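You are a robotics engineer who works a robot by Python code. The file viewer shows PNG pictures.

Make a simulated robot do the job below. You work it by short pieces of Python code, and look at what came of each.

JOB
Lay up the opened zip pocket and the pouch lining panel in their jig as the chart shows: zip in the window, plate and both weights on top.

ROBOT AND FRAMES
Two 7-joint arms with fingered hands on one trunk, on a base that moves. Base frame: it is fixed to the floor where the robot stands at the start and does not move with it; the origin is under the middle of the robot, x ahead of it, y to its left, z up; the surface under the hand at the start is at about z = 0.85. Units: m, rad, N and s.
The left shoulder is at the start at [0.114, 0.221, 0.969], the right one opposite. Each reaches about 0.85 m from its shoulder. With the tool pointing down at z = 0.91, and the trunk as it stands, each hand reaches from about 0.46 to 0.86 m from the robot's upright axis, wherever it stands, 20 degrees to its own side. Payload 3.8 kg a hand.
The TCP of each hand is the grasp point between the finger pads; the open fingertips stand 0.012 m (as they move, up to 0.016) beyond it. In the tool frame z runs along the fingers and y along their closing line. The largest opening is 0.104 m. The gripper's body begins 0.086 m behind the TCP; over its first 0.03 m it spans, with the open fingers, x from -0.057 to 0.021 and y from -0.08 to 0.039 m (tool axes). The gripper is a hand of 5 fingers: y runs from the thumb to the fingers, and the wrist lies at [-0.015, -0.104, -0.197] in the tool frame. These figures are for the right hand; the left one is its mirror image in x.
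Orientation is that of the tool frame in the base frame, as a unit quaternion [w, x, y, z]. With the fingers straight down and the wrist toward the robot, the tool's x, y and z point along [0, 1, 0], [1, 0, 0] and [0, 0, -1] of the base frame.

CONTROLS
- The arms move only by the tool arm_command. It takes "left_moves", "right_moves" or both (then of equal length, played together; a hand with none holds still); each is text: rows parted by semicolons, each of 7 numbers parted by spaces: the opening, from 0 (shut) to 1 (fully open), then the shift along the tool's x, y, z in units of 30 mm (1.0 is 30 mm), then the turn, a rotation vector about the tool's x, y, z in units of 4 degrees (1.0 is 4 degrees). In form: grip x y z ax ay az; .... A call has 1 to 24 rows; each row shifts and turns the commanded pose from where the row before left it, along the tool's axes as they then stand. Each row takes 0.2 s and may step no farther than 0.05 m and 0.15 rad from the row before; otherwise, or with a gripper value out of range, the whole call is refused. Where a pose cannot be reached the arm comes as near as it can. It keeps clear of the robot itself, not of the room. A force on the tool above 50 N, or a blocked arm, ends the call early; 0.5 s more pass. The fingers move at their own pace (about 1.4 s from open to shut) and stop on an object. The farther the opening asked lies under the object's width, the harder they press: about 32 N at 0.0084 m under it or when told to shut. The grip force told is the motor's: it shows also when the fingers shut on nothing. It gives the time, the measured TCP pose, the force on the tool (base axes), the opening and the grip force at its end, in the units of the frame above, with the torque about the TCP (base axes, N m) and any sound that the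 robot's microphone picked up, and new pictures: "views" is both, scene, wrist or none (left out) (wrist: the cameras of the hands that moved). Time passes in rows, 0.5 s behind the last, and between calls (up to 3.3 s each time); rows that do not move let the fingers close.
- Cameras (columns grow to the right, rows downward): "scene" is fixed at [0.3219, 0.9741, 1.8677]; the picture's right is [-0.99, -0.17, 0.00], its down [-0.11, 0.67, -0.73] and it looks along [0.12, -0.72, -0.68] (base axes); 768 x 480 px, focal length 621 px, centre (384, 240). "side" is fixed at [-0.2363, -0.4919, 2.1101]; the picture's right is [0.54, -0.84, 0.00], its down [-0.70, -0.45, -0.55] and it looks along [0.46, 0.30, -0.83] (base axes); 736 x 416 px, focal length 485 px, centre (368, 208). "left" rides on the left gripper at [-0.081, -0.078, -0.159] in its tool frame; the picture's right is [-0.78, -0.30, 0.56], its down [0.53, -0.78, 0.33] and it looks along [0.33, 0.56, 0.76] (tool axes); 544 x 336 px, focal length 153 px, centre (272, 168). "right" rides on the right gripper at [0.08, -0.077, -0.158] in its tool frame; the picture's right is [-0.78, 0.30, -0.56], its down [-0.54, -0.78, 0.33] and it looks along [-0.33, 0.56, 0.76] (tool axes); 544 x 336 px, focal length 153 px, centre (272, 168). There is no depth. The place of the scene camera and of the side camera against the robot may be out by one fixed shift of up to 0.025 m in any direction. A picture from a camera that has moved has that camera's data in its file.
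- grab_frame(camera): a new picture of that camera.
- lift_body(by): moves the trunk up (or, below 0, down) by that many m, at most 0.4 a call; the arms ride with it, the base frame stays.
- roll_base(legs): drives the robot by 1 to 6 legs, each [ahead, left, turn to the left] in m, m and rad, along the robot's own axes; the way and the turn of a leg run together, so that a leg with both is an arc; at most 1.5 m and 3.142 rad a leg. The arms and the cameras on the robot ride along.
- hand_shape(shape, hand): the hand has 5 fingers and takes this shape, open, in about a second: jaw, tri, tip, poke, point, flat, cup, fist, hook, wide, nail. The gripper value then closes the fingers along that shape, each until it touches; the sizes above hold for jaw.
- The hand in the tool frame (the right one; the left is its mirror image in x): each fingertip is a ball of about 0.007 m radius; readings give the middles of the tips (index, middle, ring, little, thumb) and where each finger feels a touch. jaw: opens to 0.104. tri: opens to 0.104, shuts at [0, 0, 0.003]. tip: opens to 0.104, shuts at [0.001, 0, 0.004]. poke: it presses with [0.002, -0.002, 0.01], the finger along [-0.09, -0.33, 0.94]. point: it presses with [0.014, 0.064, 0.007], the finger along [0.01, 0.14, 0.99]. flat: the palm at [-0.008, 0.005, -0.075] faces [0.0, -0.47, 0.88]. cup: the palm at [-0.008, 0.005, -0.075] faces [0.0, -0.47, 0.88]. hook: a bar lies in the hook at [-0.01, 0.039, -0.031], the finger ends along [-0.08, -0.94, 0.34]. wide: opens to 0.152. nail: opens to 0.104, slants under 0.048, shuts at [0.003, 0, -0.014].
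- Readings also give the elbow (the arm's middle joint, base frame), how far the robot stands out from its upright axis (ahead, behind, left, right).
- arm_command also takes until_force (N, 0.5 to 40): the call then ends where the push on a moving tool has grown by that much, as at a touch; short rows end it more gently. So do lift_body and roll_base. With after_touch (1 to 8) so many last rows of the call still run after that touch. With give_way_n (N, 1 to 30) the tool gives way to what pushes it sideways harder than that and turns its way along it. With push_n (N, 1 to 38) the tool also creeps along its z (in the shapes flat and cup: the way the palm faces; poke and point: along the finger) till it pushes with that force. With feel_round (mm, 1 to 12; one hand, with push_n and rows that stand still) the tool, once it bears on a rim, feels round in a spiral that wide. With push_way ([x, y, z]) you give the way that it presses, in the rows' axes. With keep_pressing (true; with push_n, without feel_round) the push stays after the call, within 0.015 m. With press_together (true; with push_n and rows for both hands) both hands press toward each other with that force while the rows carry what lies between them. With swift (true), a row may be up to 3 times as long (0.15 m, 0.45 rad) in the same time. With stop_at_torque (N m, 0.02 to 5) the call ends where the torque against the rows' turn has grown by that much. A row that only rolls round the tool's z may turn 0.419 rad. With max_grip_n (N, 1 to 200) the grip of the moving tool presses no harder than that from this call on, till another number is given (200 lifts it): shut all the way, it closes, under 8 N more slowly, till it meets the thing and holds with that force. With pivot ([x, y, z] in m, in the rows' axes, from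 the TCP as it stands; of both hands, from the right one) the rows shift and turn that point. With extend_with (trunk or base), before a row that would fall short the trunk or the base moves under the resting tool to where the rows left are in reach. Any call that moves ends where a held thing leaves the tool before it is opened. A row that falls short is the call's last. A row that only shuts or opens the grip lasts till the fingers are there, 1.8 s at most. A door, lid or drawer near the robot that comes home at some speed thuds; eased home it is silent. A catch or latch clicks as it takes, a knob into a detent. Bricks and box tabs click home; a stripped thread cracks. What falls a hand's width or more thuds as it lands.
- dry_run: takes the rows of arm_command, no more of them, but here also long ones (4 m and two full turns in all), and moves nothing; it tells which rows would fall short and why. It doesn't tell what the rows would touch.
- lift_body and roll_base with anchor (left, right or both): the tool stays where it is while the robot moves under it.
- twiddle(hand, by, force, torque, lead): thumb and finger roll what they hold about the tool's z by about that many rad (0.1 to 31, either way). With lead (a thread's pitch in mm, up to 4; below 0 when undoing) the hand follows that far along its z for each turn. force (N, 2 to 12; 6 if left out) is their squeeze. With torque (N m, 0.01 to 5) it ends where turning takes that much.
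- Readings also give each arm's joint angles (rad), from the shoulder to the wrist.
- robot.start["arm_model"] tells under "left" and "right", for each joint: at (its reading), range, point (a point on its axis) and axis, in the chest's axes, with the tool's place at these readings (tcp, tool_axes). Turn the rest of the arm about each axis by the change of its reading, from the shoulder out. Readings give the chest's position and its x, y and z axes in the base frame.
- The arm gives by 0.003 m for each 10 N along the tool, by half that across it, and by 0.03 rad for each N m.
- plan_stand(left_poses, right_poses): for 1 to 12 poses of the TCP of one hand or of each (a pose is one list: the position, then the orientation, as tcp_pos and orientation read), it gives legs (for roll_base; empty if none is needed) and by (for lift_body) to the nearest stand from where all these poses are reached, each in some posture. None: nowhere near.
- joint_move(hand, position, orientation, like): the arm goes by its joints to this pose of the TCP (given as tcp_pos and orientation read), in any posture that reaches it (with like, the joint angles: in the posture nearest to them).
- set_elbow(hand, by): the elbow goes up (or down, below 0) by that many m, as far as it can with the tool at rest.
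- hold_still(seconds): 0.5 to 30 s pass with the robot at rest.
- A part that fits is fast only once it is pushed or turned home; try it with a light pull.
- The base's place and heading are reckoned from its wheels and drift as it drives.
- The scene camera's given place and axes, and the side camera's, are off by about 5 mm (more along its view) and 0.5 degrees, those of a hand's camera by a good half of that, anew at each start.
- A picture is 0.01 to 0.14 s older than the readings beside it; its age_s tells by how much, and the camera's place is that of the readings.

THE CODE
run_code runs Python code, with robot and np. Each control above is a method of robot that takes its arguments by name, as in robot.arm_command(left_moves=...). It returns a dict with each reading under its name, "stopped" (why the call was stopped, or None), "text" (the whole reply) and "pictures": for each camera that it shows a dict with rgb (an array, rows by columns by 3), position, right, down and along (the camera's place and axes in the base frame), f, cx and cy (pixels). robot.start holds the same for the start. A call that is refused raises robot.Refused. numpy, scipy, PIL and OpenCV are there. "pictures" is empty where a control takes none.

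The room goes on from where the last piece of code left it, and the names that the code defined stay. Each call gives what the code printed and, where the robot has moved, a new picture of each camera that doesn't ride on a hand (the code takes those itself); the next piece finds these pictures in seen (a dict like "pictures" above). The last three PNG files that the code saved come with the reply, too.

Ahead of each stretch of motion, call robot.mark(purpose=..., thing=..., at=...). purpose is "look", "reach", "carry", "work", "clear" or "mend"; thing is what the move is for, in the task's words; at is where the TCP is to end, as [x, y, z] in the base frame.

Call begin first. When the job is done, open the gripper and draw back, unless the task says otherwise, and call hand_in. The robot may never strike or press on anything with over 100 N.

Request:
begin()

```text
The code runs in /workdir/runs/start0.
clock: 0.0
left_tcp_pos: [0.4671, 0.2714, 1.1198]
left_orientation: [0.0, 0.707, 0.707, 0.0]
left_force: [-0.4, -0.1, 0.0]
left_ft_torque: [-0.02, 0.0, -0.01]
left_gripper_width: 0.1034
left_grasp_force: 0.1
left_shape: jaw
left_fingertips: [[-0.0057, 0.0582, 0.0024], [0.0107, 0.0598, 0.0043], [0.0276, 0.0605, 0.0004], [0.0429, 0.0571, -0.0194], [0.0004, -0.0583, 0.0009]]
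left_joint angles: [2.424, 1.051, -0.991, 1.806, 1.588, -2.011, 0.735]
left_elbow: [0.2552, 0.4629, 1.0603]
right_tcp_pos: [0.4593, -0.1918, 1.1121]
right_orientation: [0.0, 0.707, 0.707, 0.001]
right_force: [0.0, -0.2, 0.4]
right_ft_torque: [-0.01, 0.0, 0.02]
right_gripper_width: 0.1034
right_grasp_force: 0.1
right_shape: jaw
right_fingertips: [[0.0055, 0.0577, 0.0034], [-0.0106, 0.0591, 0.0039], [-0.0282, 0.0595, -0.0009], [-0.044, 0.0576, -0.0178], [-0.0002, -0.0592, 0.002]]
right_joint angles: [2.452, 0.895, -1.026, 1.873, -1.527, 2.011, -2.178]
right_elbow: [0.2833, -0.4325, 1.0828]
trunk travel left (down, up): [-0.075, 0.381]
robot x, y, heading: [0.0052, -0.0012, -0.001]
stands out: [0.543, 0.316, 0.538, 0.51]
chest position: [0.077, 0.0004, 0.9834]
chest axes: [[0.9295, 0.0, -0.3689], [0.0, 1.0, 0.0], [0.3689, 0.0, 0.9295]]
at 0 s; pictures: scene, side
```

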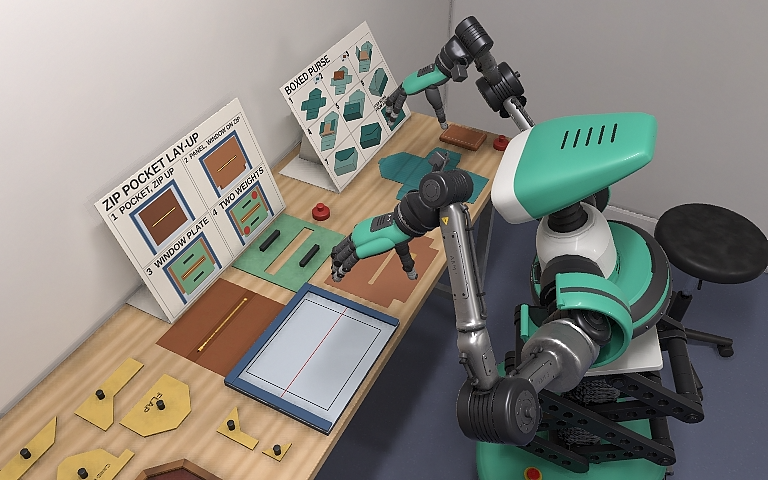

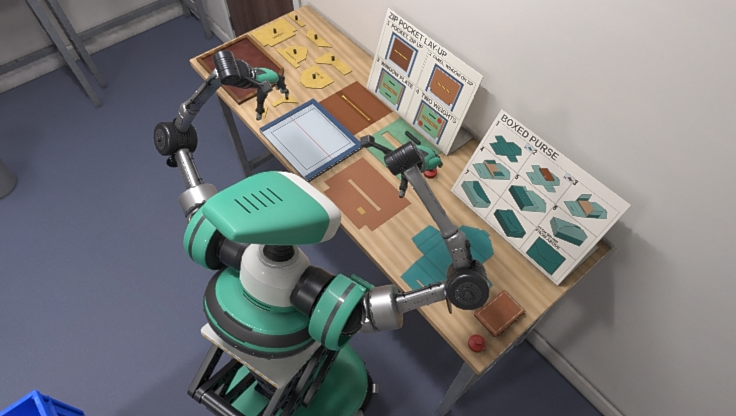

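```python
from PIL import Image
import numpy as np, cv2, json
print(robot.start.keys())
P={}
for c in ['scene','side','left','right']:
    r=robot.grab_frame(camera=c)
    p=r['pictures'][c]; P[c]=p
    print(c,{k:v for k,v in p.items() if k!='rgb'})
    Image.fromarray(p['rgb']).save(f'{c}0.png')
def crop(im,box,s,name):
    I=Image.fromarray(im).crop(box); I=I.resize((int(I.width*s),int(I.height*s)),Image.BICUBIC); I.save(name)
crop(P['scene']['rgb'],(80,80,300,330),5,'a.png')
crop(P['scene']['rgb'],(140,180,460,450),4,'b.png')
crop(P['side']['rgb'],(240,0,520,260),4.5,'c.png')
print(robot.start['arm_model'])
```

```text
dict_keys(['stopped', 'text', 'clock', 'left_tcp_pos', 'left_orientation', 'left_force', 'left_ft_torque', 'left_gripper_width', 'left_grasp_force', 'left_shape', 'left_fingertips', 'left_joint angles', 'left_elbow', 'right_tcp_pos', 'right_orientation', 'right_force', 'right_ft_torque', 'right_gripper_width', 'right_grasp_force', 'right_shape', 'right_fingertips', 'right_joint angles', 'right_elbow', 'trunk travel left (down, up)', 'robot x, y, heading', 'stands out', 'chest position', 'chest axes', 'pictures', 'arm_model'])
scene {'position': array([0.3219, 0.9741, 1.8677]), 'right': array([-0.9859, -0.1675,  0.    ]), 'down': array([-0.1137,  0.6693, -0.7342]), 'along': array([ 0.123 , -0.7239, -0.6789]), 'f': 621.3, 'cx': 384.0, 'cy': 240.0, 'age_s': 0.042}
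side {'position': array([-0.2363, -0.4919,  2.1101]), 'right': array([ 0.5402, -0.8415,  0.    ]), 'down': array([-0.7025, -0.4509, -0.5506]), 'along': array([ 0.4634,  0.2975, -0.8347]), 'f': 484.9, 'cx': 368.0, 'cy': 208.0, 'age_s': 0.031}
left {'position': array([0.3884, 0.1888, 1.2776]), 'right': array([-0.2961, -0.7766, -0.5561]), 'down': array([-0.777 ,  0.5345, -0.3326]), 'along': array([ 0.5555,  0.3336, -0.7616]), 'f': 152.8, 'cx': 272.0, 'cy': 168.0, 'age_s': 0.043}
right {'position': array([ 0.3813, -0.1117,  1.2687]), 'right': array([ 0.2967, -0.7755,  0.5573]), 'down': array([-0.777 , -0.5353, -0.3311]), 'along': array([ 0.5551, -0.3348, -0.7614]), 'f': 152.8, 'cx': 272.0, 'cy': 168.0, 'age_s': 0.027}
{'left': {'at': [2.42479, 1.05121, -0.99152, 1.80589, 1.58842, -2.0101, 0.73426], 'range': [[-1.15192, 2.96706], [-0.40143, 2.56563], [-2.56563, 2.56563], [0.03491, 2.51327], [-2.86234, 2.86234], [-2.00713, 2.00713], [-3.00197, 3.00197]], 'point': [[0.0396, 0.1521, 0.0002], [0.0396, 0.2211, 0.0002], [0.0682, 0.2971, 0.033], [0.1367, 0.4623, 0.1364], [0.1451, 0.4207, 0.2368], [0.1421, 0.2855, 0.4142], [0.1891, 0.2855, 0.3855]], 'axis': [[0.0, -1.0, 0.0], [-0.7542, 0.0, 0.6567], [-0.326, -0.868, -0.3745], [0.9432, -0.2717, -0.1913], [0.0135, 0.6063, -0.7951], [-0.3486, -0.7424, -0.5721], [-0.8539, 0.0, 0.5204]], 'slides': [False, False, False, False, False, False, False], 'tcp': [0.3119, 0.2705, 0.2693], 'tool_axes': [[-0.0001, 1.0, -0.0002], [0.9295, 0.0002, 0.3688], [0.3688, -0.0001, -0.9295]]}, 'right': {'at': [2.45219, 0.89466, -1.02695, 1.87239, -1.52681, 2.00992, -2.17869], 'range': [[-1.15192, 2.96706], [-0.40143, 2.56563], [-2.56563, 2.56563], [0.03491, 2.51327], [-2.86234, 2.86234], [-2.00713, 2.00713], [-3.00197, 3.00197]], 'point': [[0.0396, -0.1521, 0.0002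], [0.0396, -0.2211, 0.0001], [0.0744, -0.2895, 0.0425], [0.1565, -0.4331, 0.1662], [0.1581, -0.3724, 0.2568], [0.137, -0.2067, 0.4045], [0.184, -0.2067, 0.3759]], 'axis': [[0.0, -1.0, 0.0], [0.7719, 0.0, -0.6358], [0.3979, -0.78, 0.483], [-0.9171, -0.3238, 0.2326], [-0.0943, 0.743, 0.6626], [-0.4272, 0.571, -0.7011], [0.854, 0.0001, -0.5203]], 'slides': [False, False, False, False, False, False, False], 'tcp': [0.3069, -0.1917, 0.2597], 'tool_axes': [[-0.0002, 1.0, -0.0001], [0.9295, 0.0002, 0.3689], [0.3689, 0.0, -0.9295]]}}
at 0 s; pictures: a.png, b.png, c.png
```

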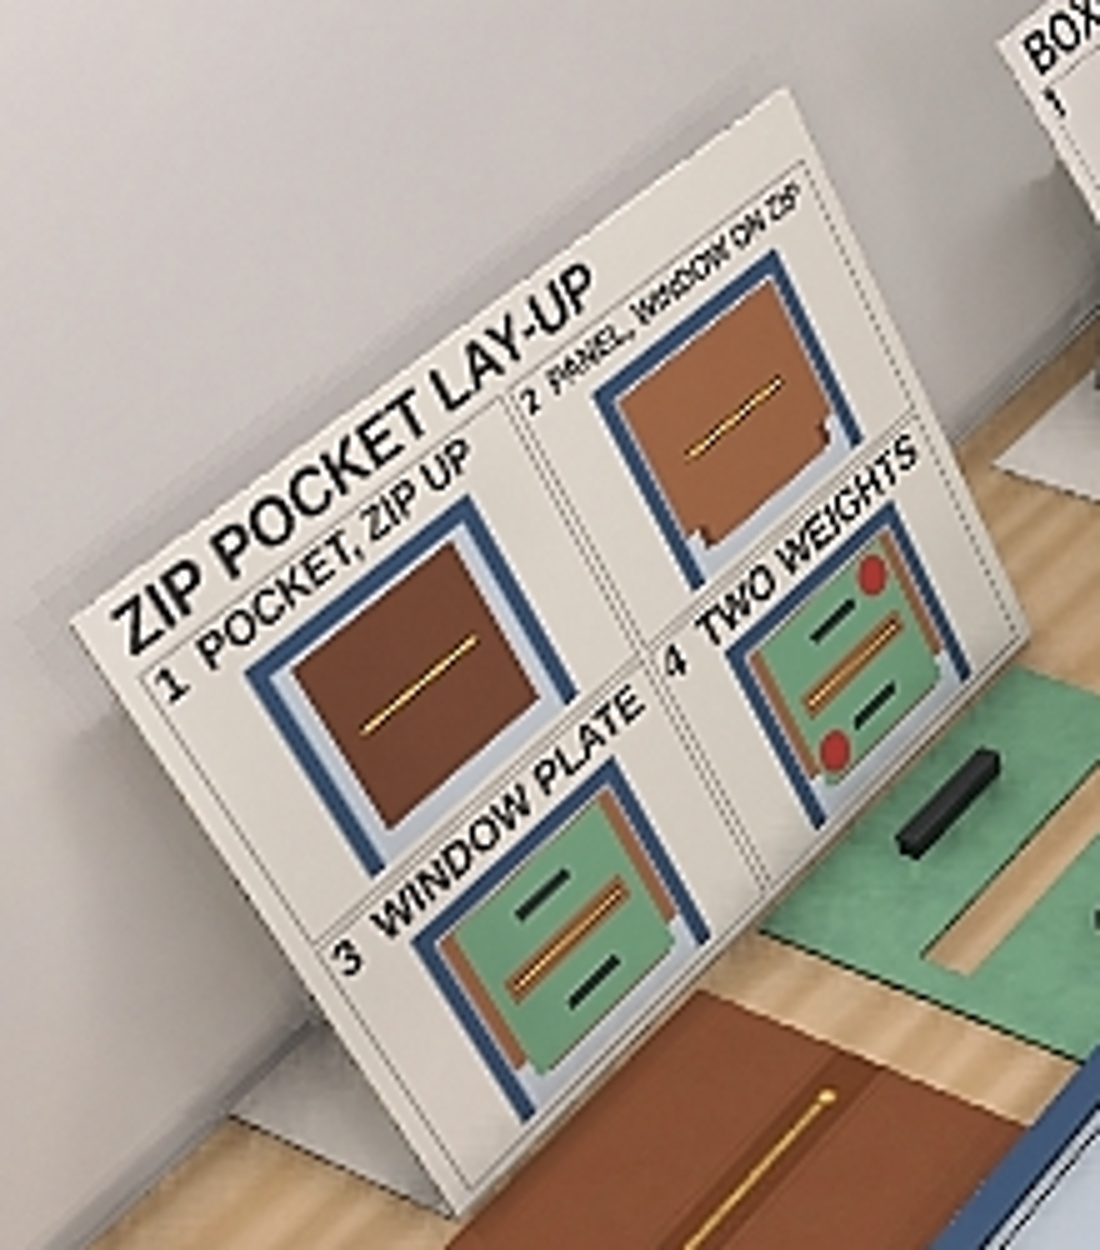

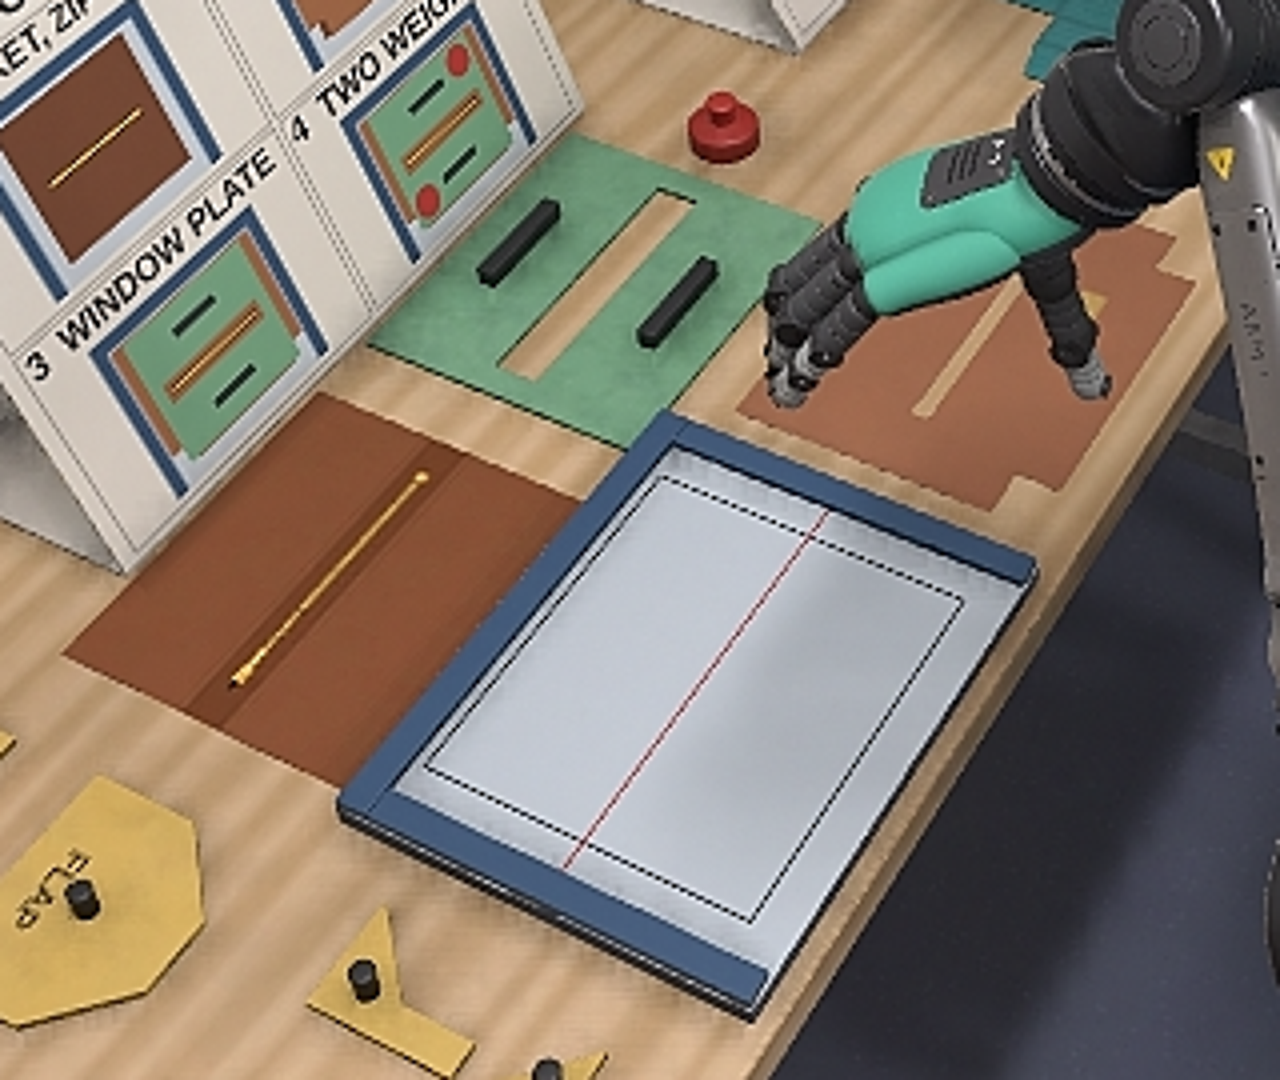

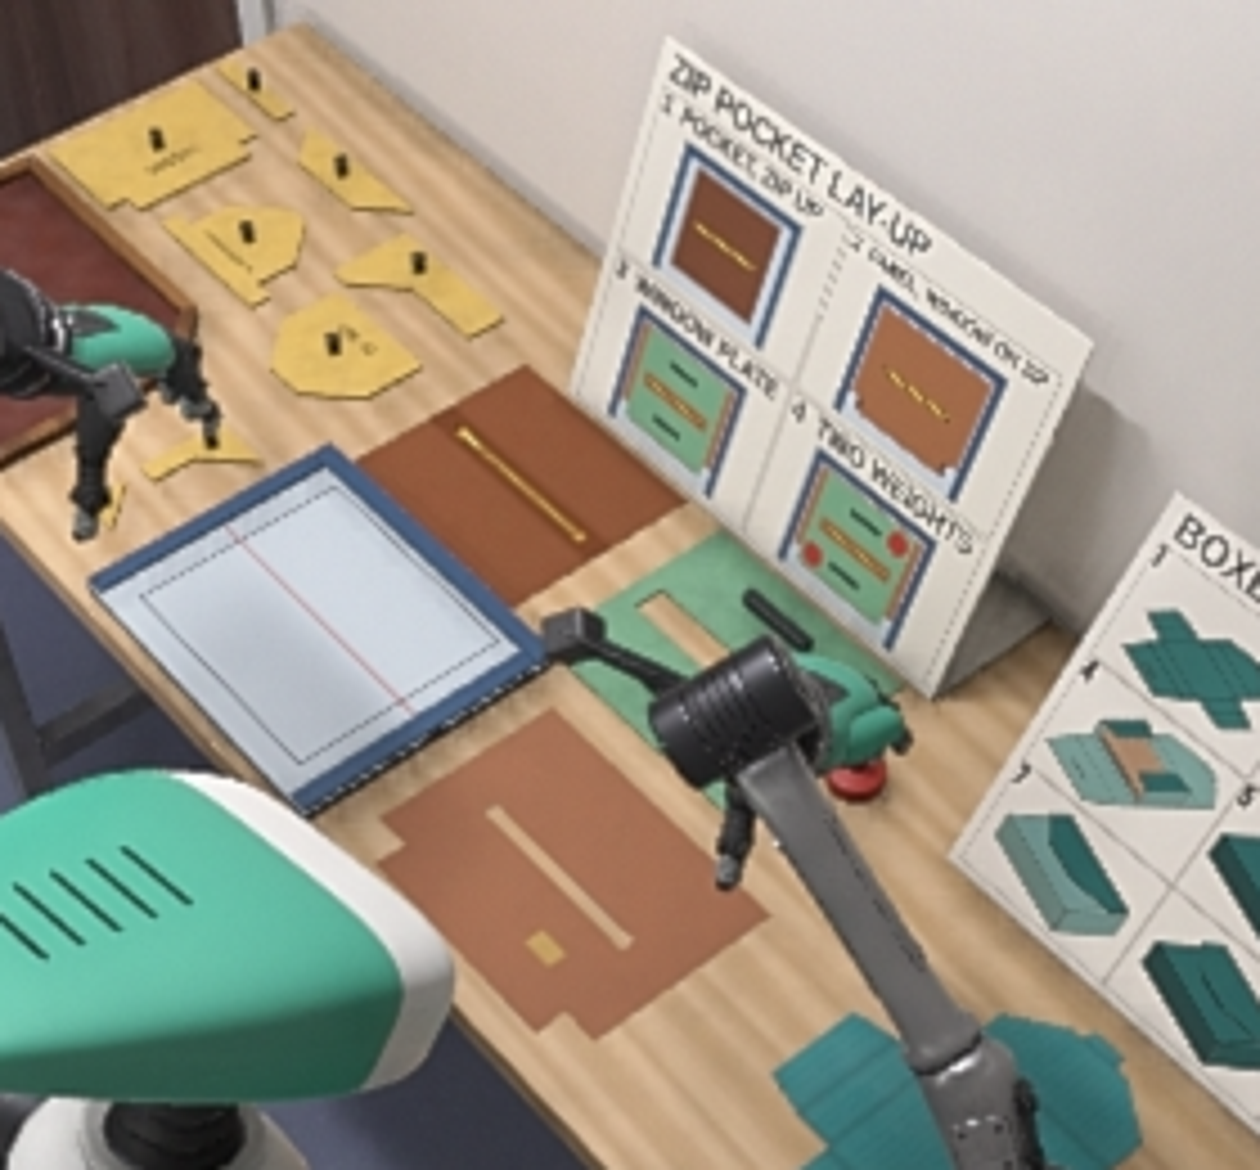

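```python
def proj(p,X):
    X=np.asarray(X,float); d=X-p['position']
    z=d@p['along']
    return np.stack([p['cx']+p['f']*(d@p['right'])/z, p['cy']+p['f']*(d@p['down'])/z],-1)
def ray(p,u,v):
    return p['along']+p['right']*(u-p['cx'])/p['f']+p['down']*(v-p['cy'])/p['f']
def unproj(p,u,v,z=0.85):
    d=ray(p,u,v); t=(z-p['position'][2])/d[2]; return p['position']+t*d
def ortho(p,x0,x1,y0,y1,z=0.85,s=1500,grid=0.05):
    # image: up = +x, right = -y
    H=int((x1-x0)*s); W=int((y1-y0)*s)
    xs=x1-(np.arange(H)+.5)/s; ys=y1-(np.arange(W)+.5)/s
    X=np.stack([np.repeat(xs[:,None],W,1),np.repeat(ys[None,:],H,0),np.full((H,W),z)],-1)
    uv=proj(p,X).astype(np.float32)-0.5
    im=cv2.remap(p['rgb'],uv[...,0],uv[...,1],cv2.INTER_CUBIC)
    im=np.ascontiguousarray(im)
    if grid:
        for x in np.arange(np.ceil(x0/grid)*grid,x1,grid):
            r=int((x1-x)*s); cv2.line(im,(0,r),(12,r),(255,0,255),1); cv2.putText(im,f'{x:.2f}',(14,r+4),0,0.4,(255,0,255),1)
            for y in np.arange(np.ceil(y0/grid)*grid,y1,grid):
                c=int((y1-y)*s); cv2.drawMarker(im,(c,r),(255,0,255),cv2.MARKER_CROSS,5,1)
        for y in np.arange(np.ceil(y0/grid)*grid,y1,grid):
            c=int((y1-y)*s); cv2.putText(im,f'{y:.2f}',(c-14,12),0,0.4,(255,0,255),1)
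    return im
def save(im,n): Image.fromarray(im).save(n)
save(ortho(P['scene'],0.25,0.95,-0.75,0.45,s=1200),'a.png')
save(ortho(P['side'],0.25,0.95,-0.75,0.45,s=1200),'b.png')
save(cv2.resize(np.vstack([P['left']['rgb'],P['right']['rgb']]),None,fx=2,fy=2,interpolation=cv2.INTER_CUBIC),'c.png')
```

```text
at 0 s; pictures: a.png, b.png, c.png
```

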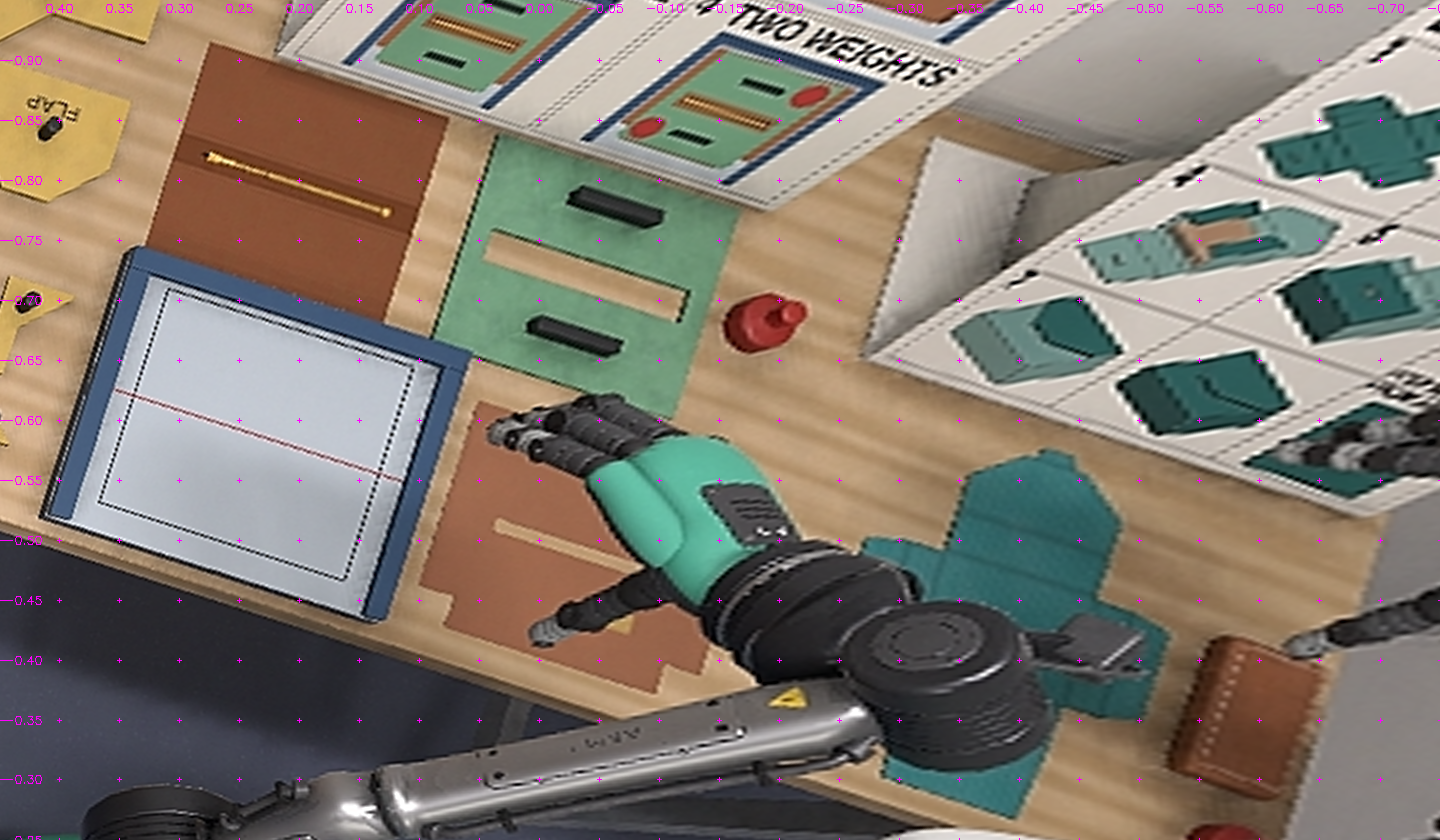

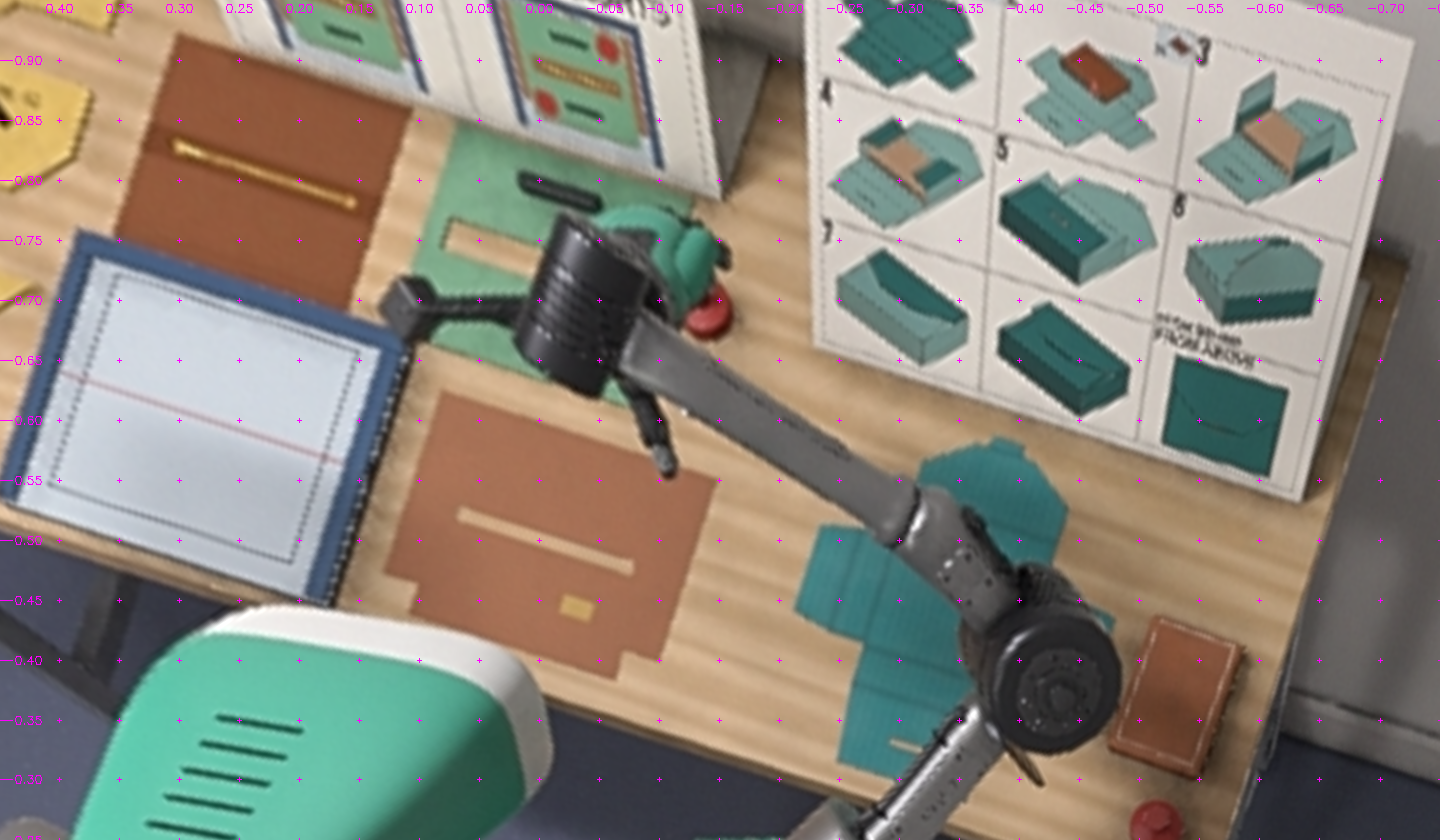

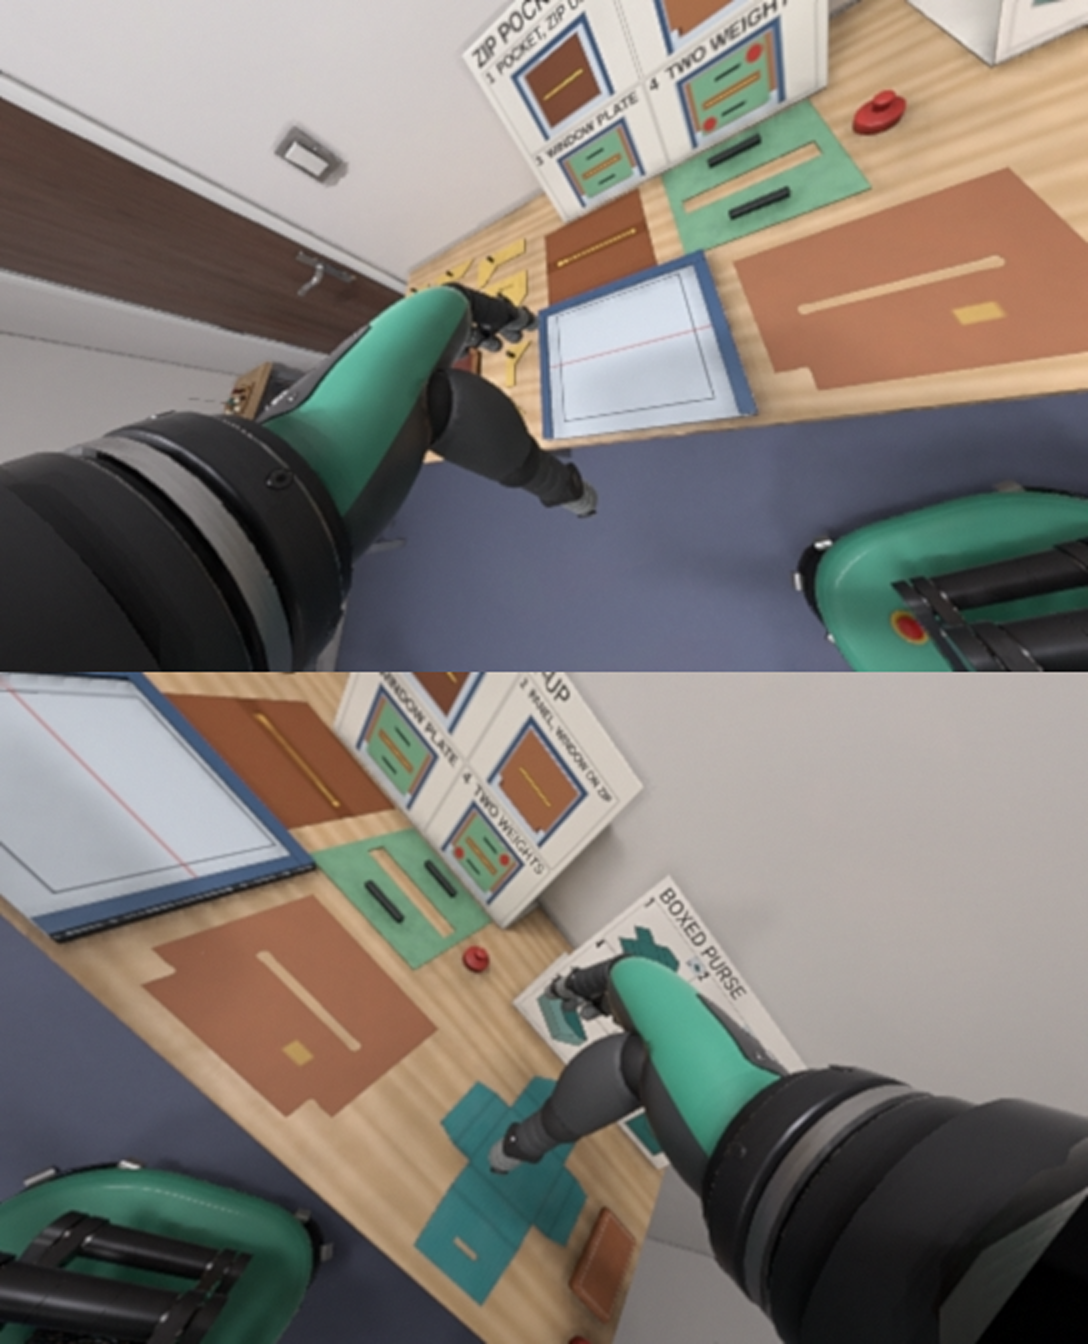

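```python
def avg(c,n=8):
    ims=[]
    for i in range(n):
        p=robot.grab_frame(camera=c)['pictures'][c]; ims.append(p['rgb'].astype(np.float32))
    p=dict(p); p['rgb']=np.clip(np.mean(ims,0)+.5,0,255).astype(np.uint8); return p
P={c:avg(c) for c in ['scene','side','left','right']}
P0=dict(P)
def zoom(im,box,s,name=None,tick=10):
    x0,y0,x1,y1=box
    I=cv2.resize(np.ascontiguousarray(im[y0:y1,x0:x1]),None,fx=s,fy=s,interpolation=cv2.INTER_CUBIC)
    if tick:
        for x in range((x0//tick+1)*tick,x1,tick):
            c=int((x-x0)*s); cv2.line(I,(c,0),(c,6),(255,0,255),1); cv2.putText(I,str(x),(c-12,18),0,0.38,(255,0,255),1)
        for y in range((y0//tick+1)*tick,y1,tick):
            r=int((y-y0)*s); cv2.line(I,(0,r),(6,r),(255,0,255),1); cv2.putText(I,str(y),(8,r+4),0,0.38,(255,0,255),1)
    if name: save(I,name)
    return I
zoom(P['scene']['rgb'],(150,265,300,385),9,'a.png')
# rectify chart
src=np.float32([[94.5,204.5],[237.8,97.5],[285.8,208],[171,323.5]])
dst=np.float32([[0,0],[1200,0],[1200,1050],[0,1050]])
M=cv2.getPerspectiveTransform(src-0.5,dst)
save(cv2.warpPerspective(P['scene']['rgb'],M,(1200,1050),flags=cv2.INTER_CUBIC),'b.png')
zoom(P['right']['rgb'],(0,0,280,240),5,'c.png',tick=20)
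print(robot.grab_frame(camera='scene')['text'])
```

```text
taken
at 0 s; pictures: a.png, b.png, c.png
```

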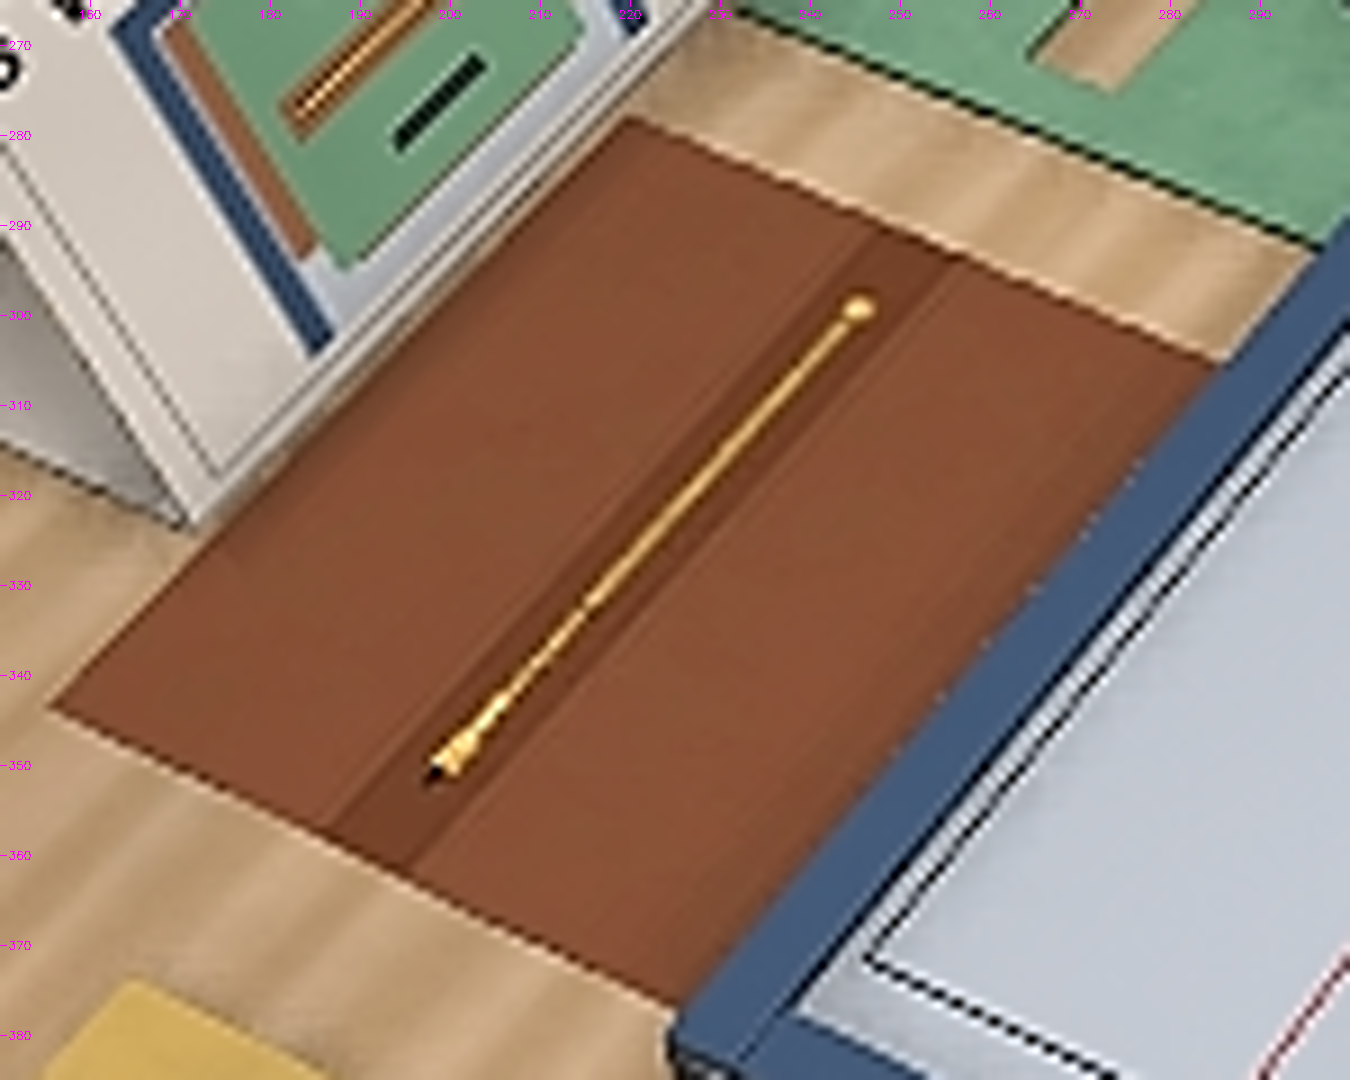

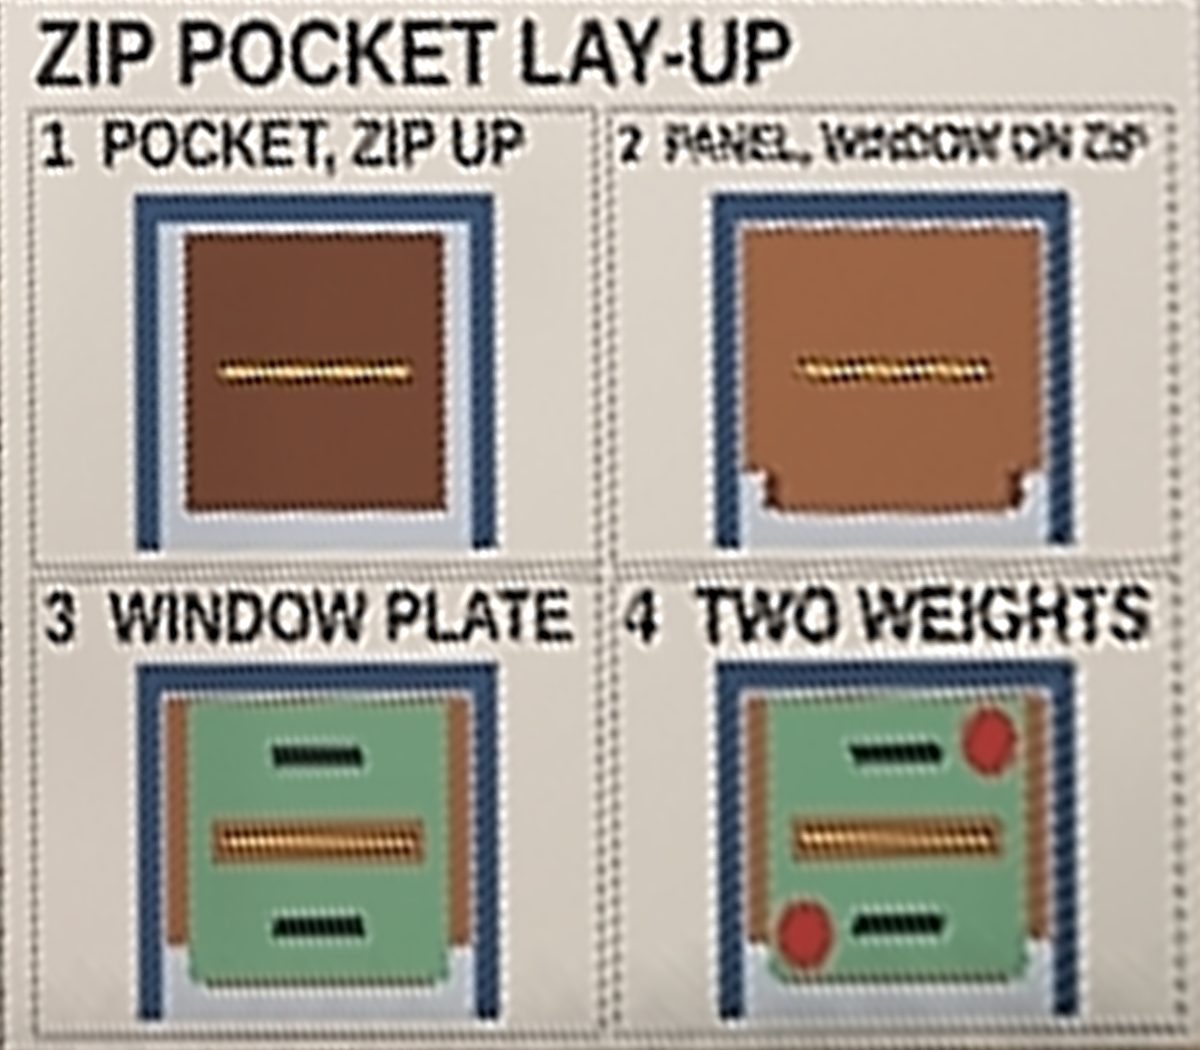

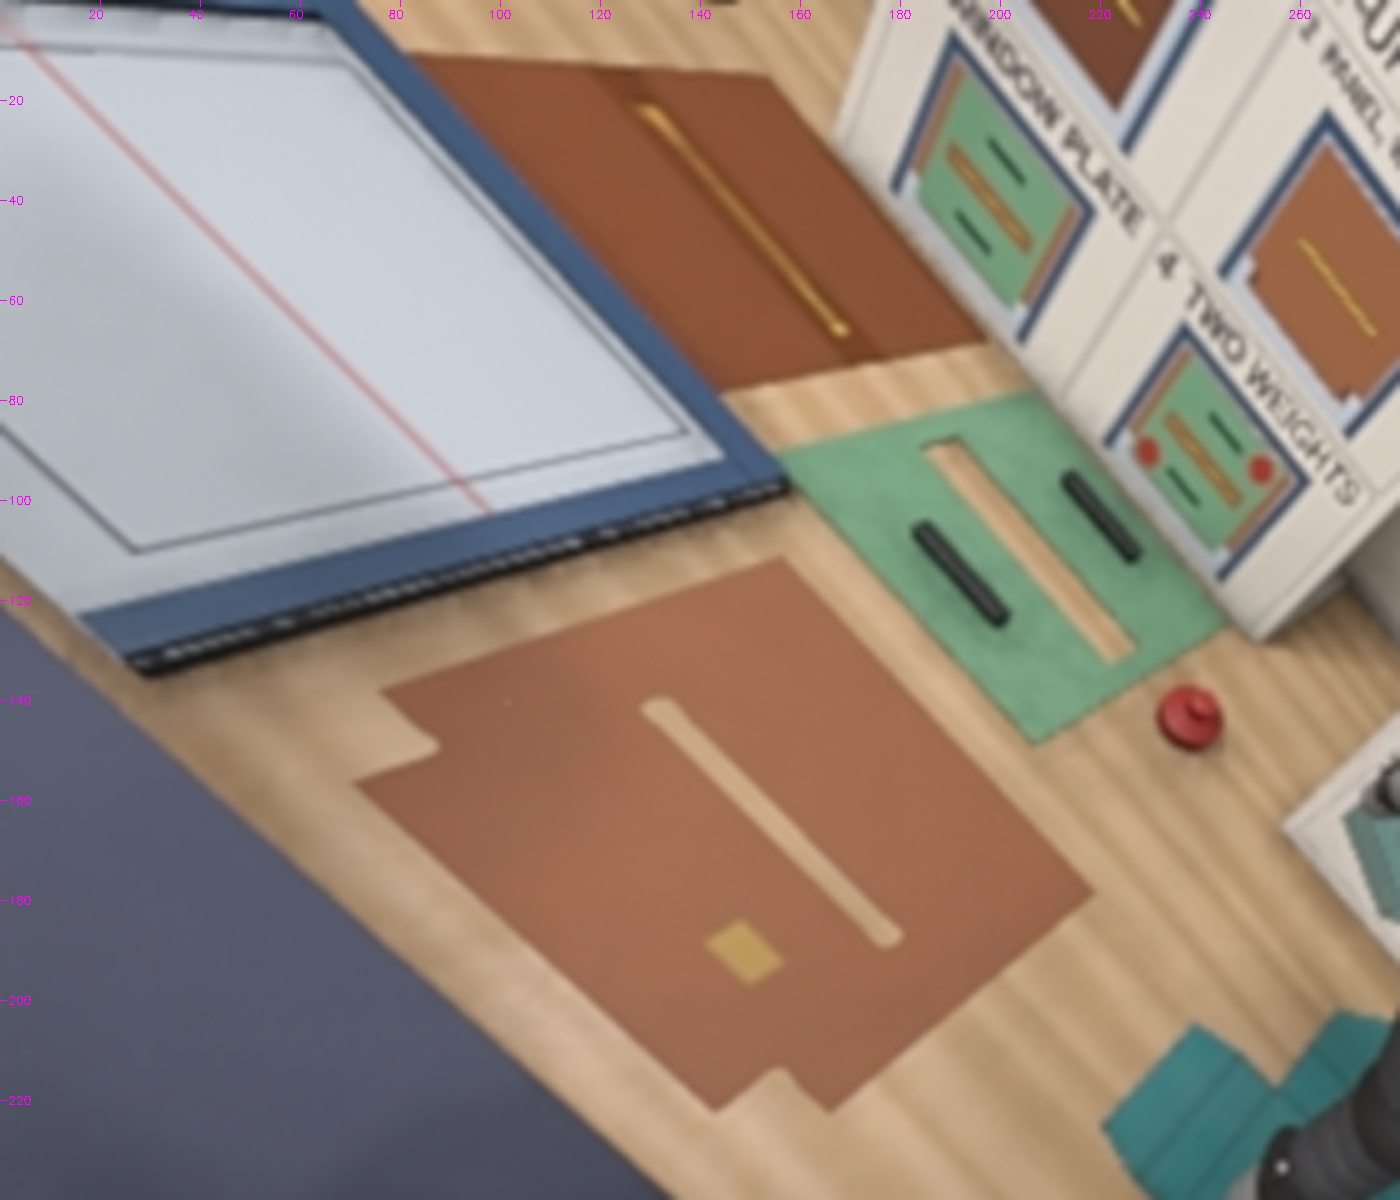

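```python
zoom(P['scene']['rgb'],(215,205,450,440),6,'a.png')
zoom(P['side']['rgb'],(250,70,450,240),7,'b.png')
zoom(P['left']['rgb'],(260,40,544,230),5,'c.png',tick=20)
```

```text
at 0 s; pictures: a.png, b.png, c.png
```

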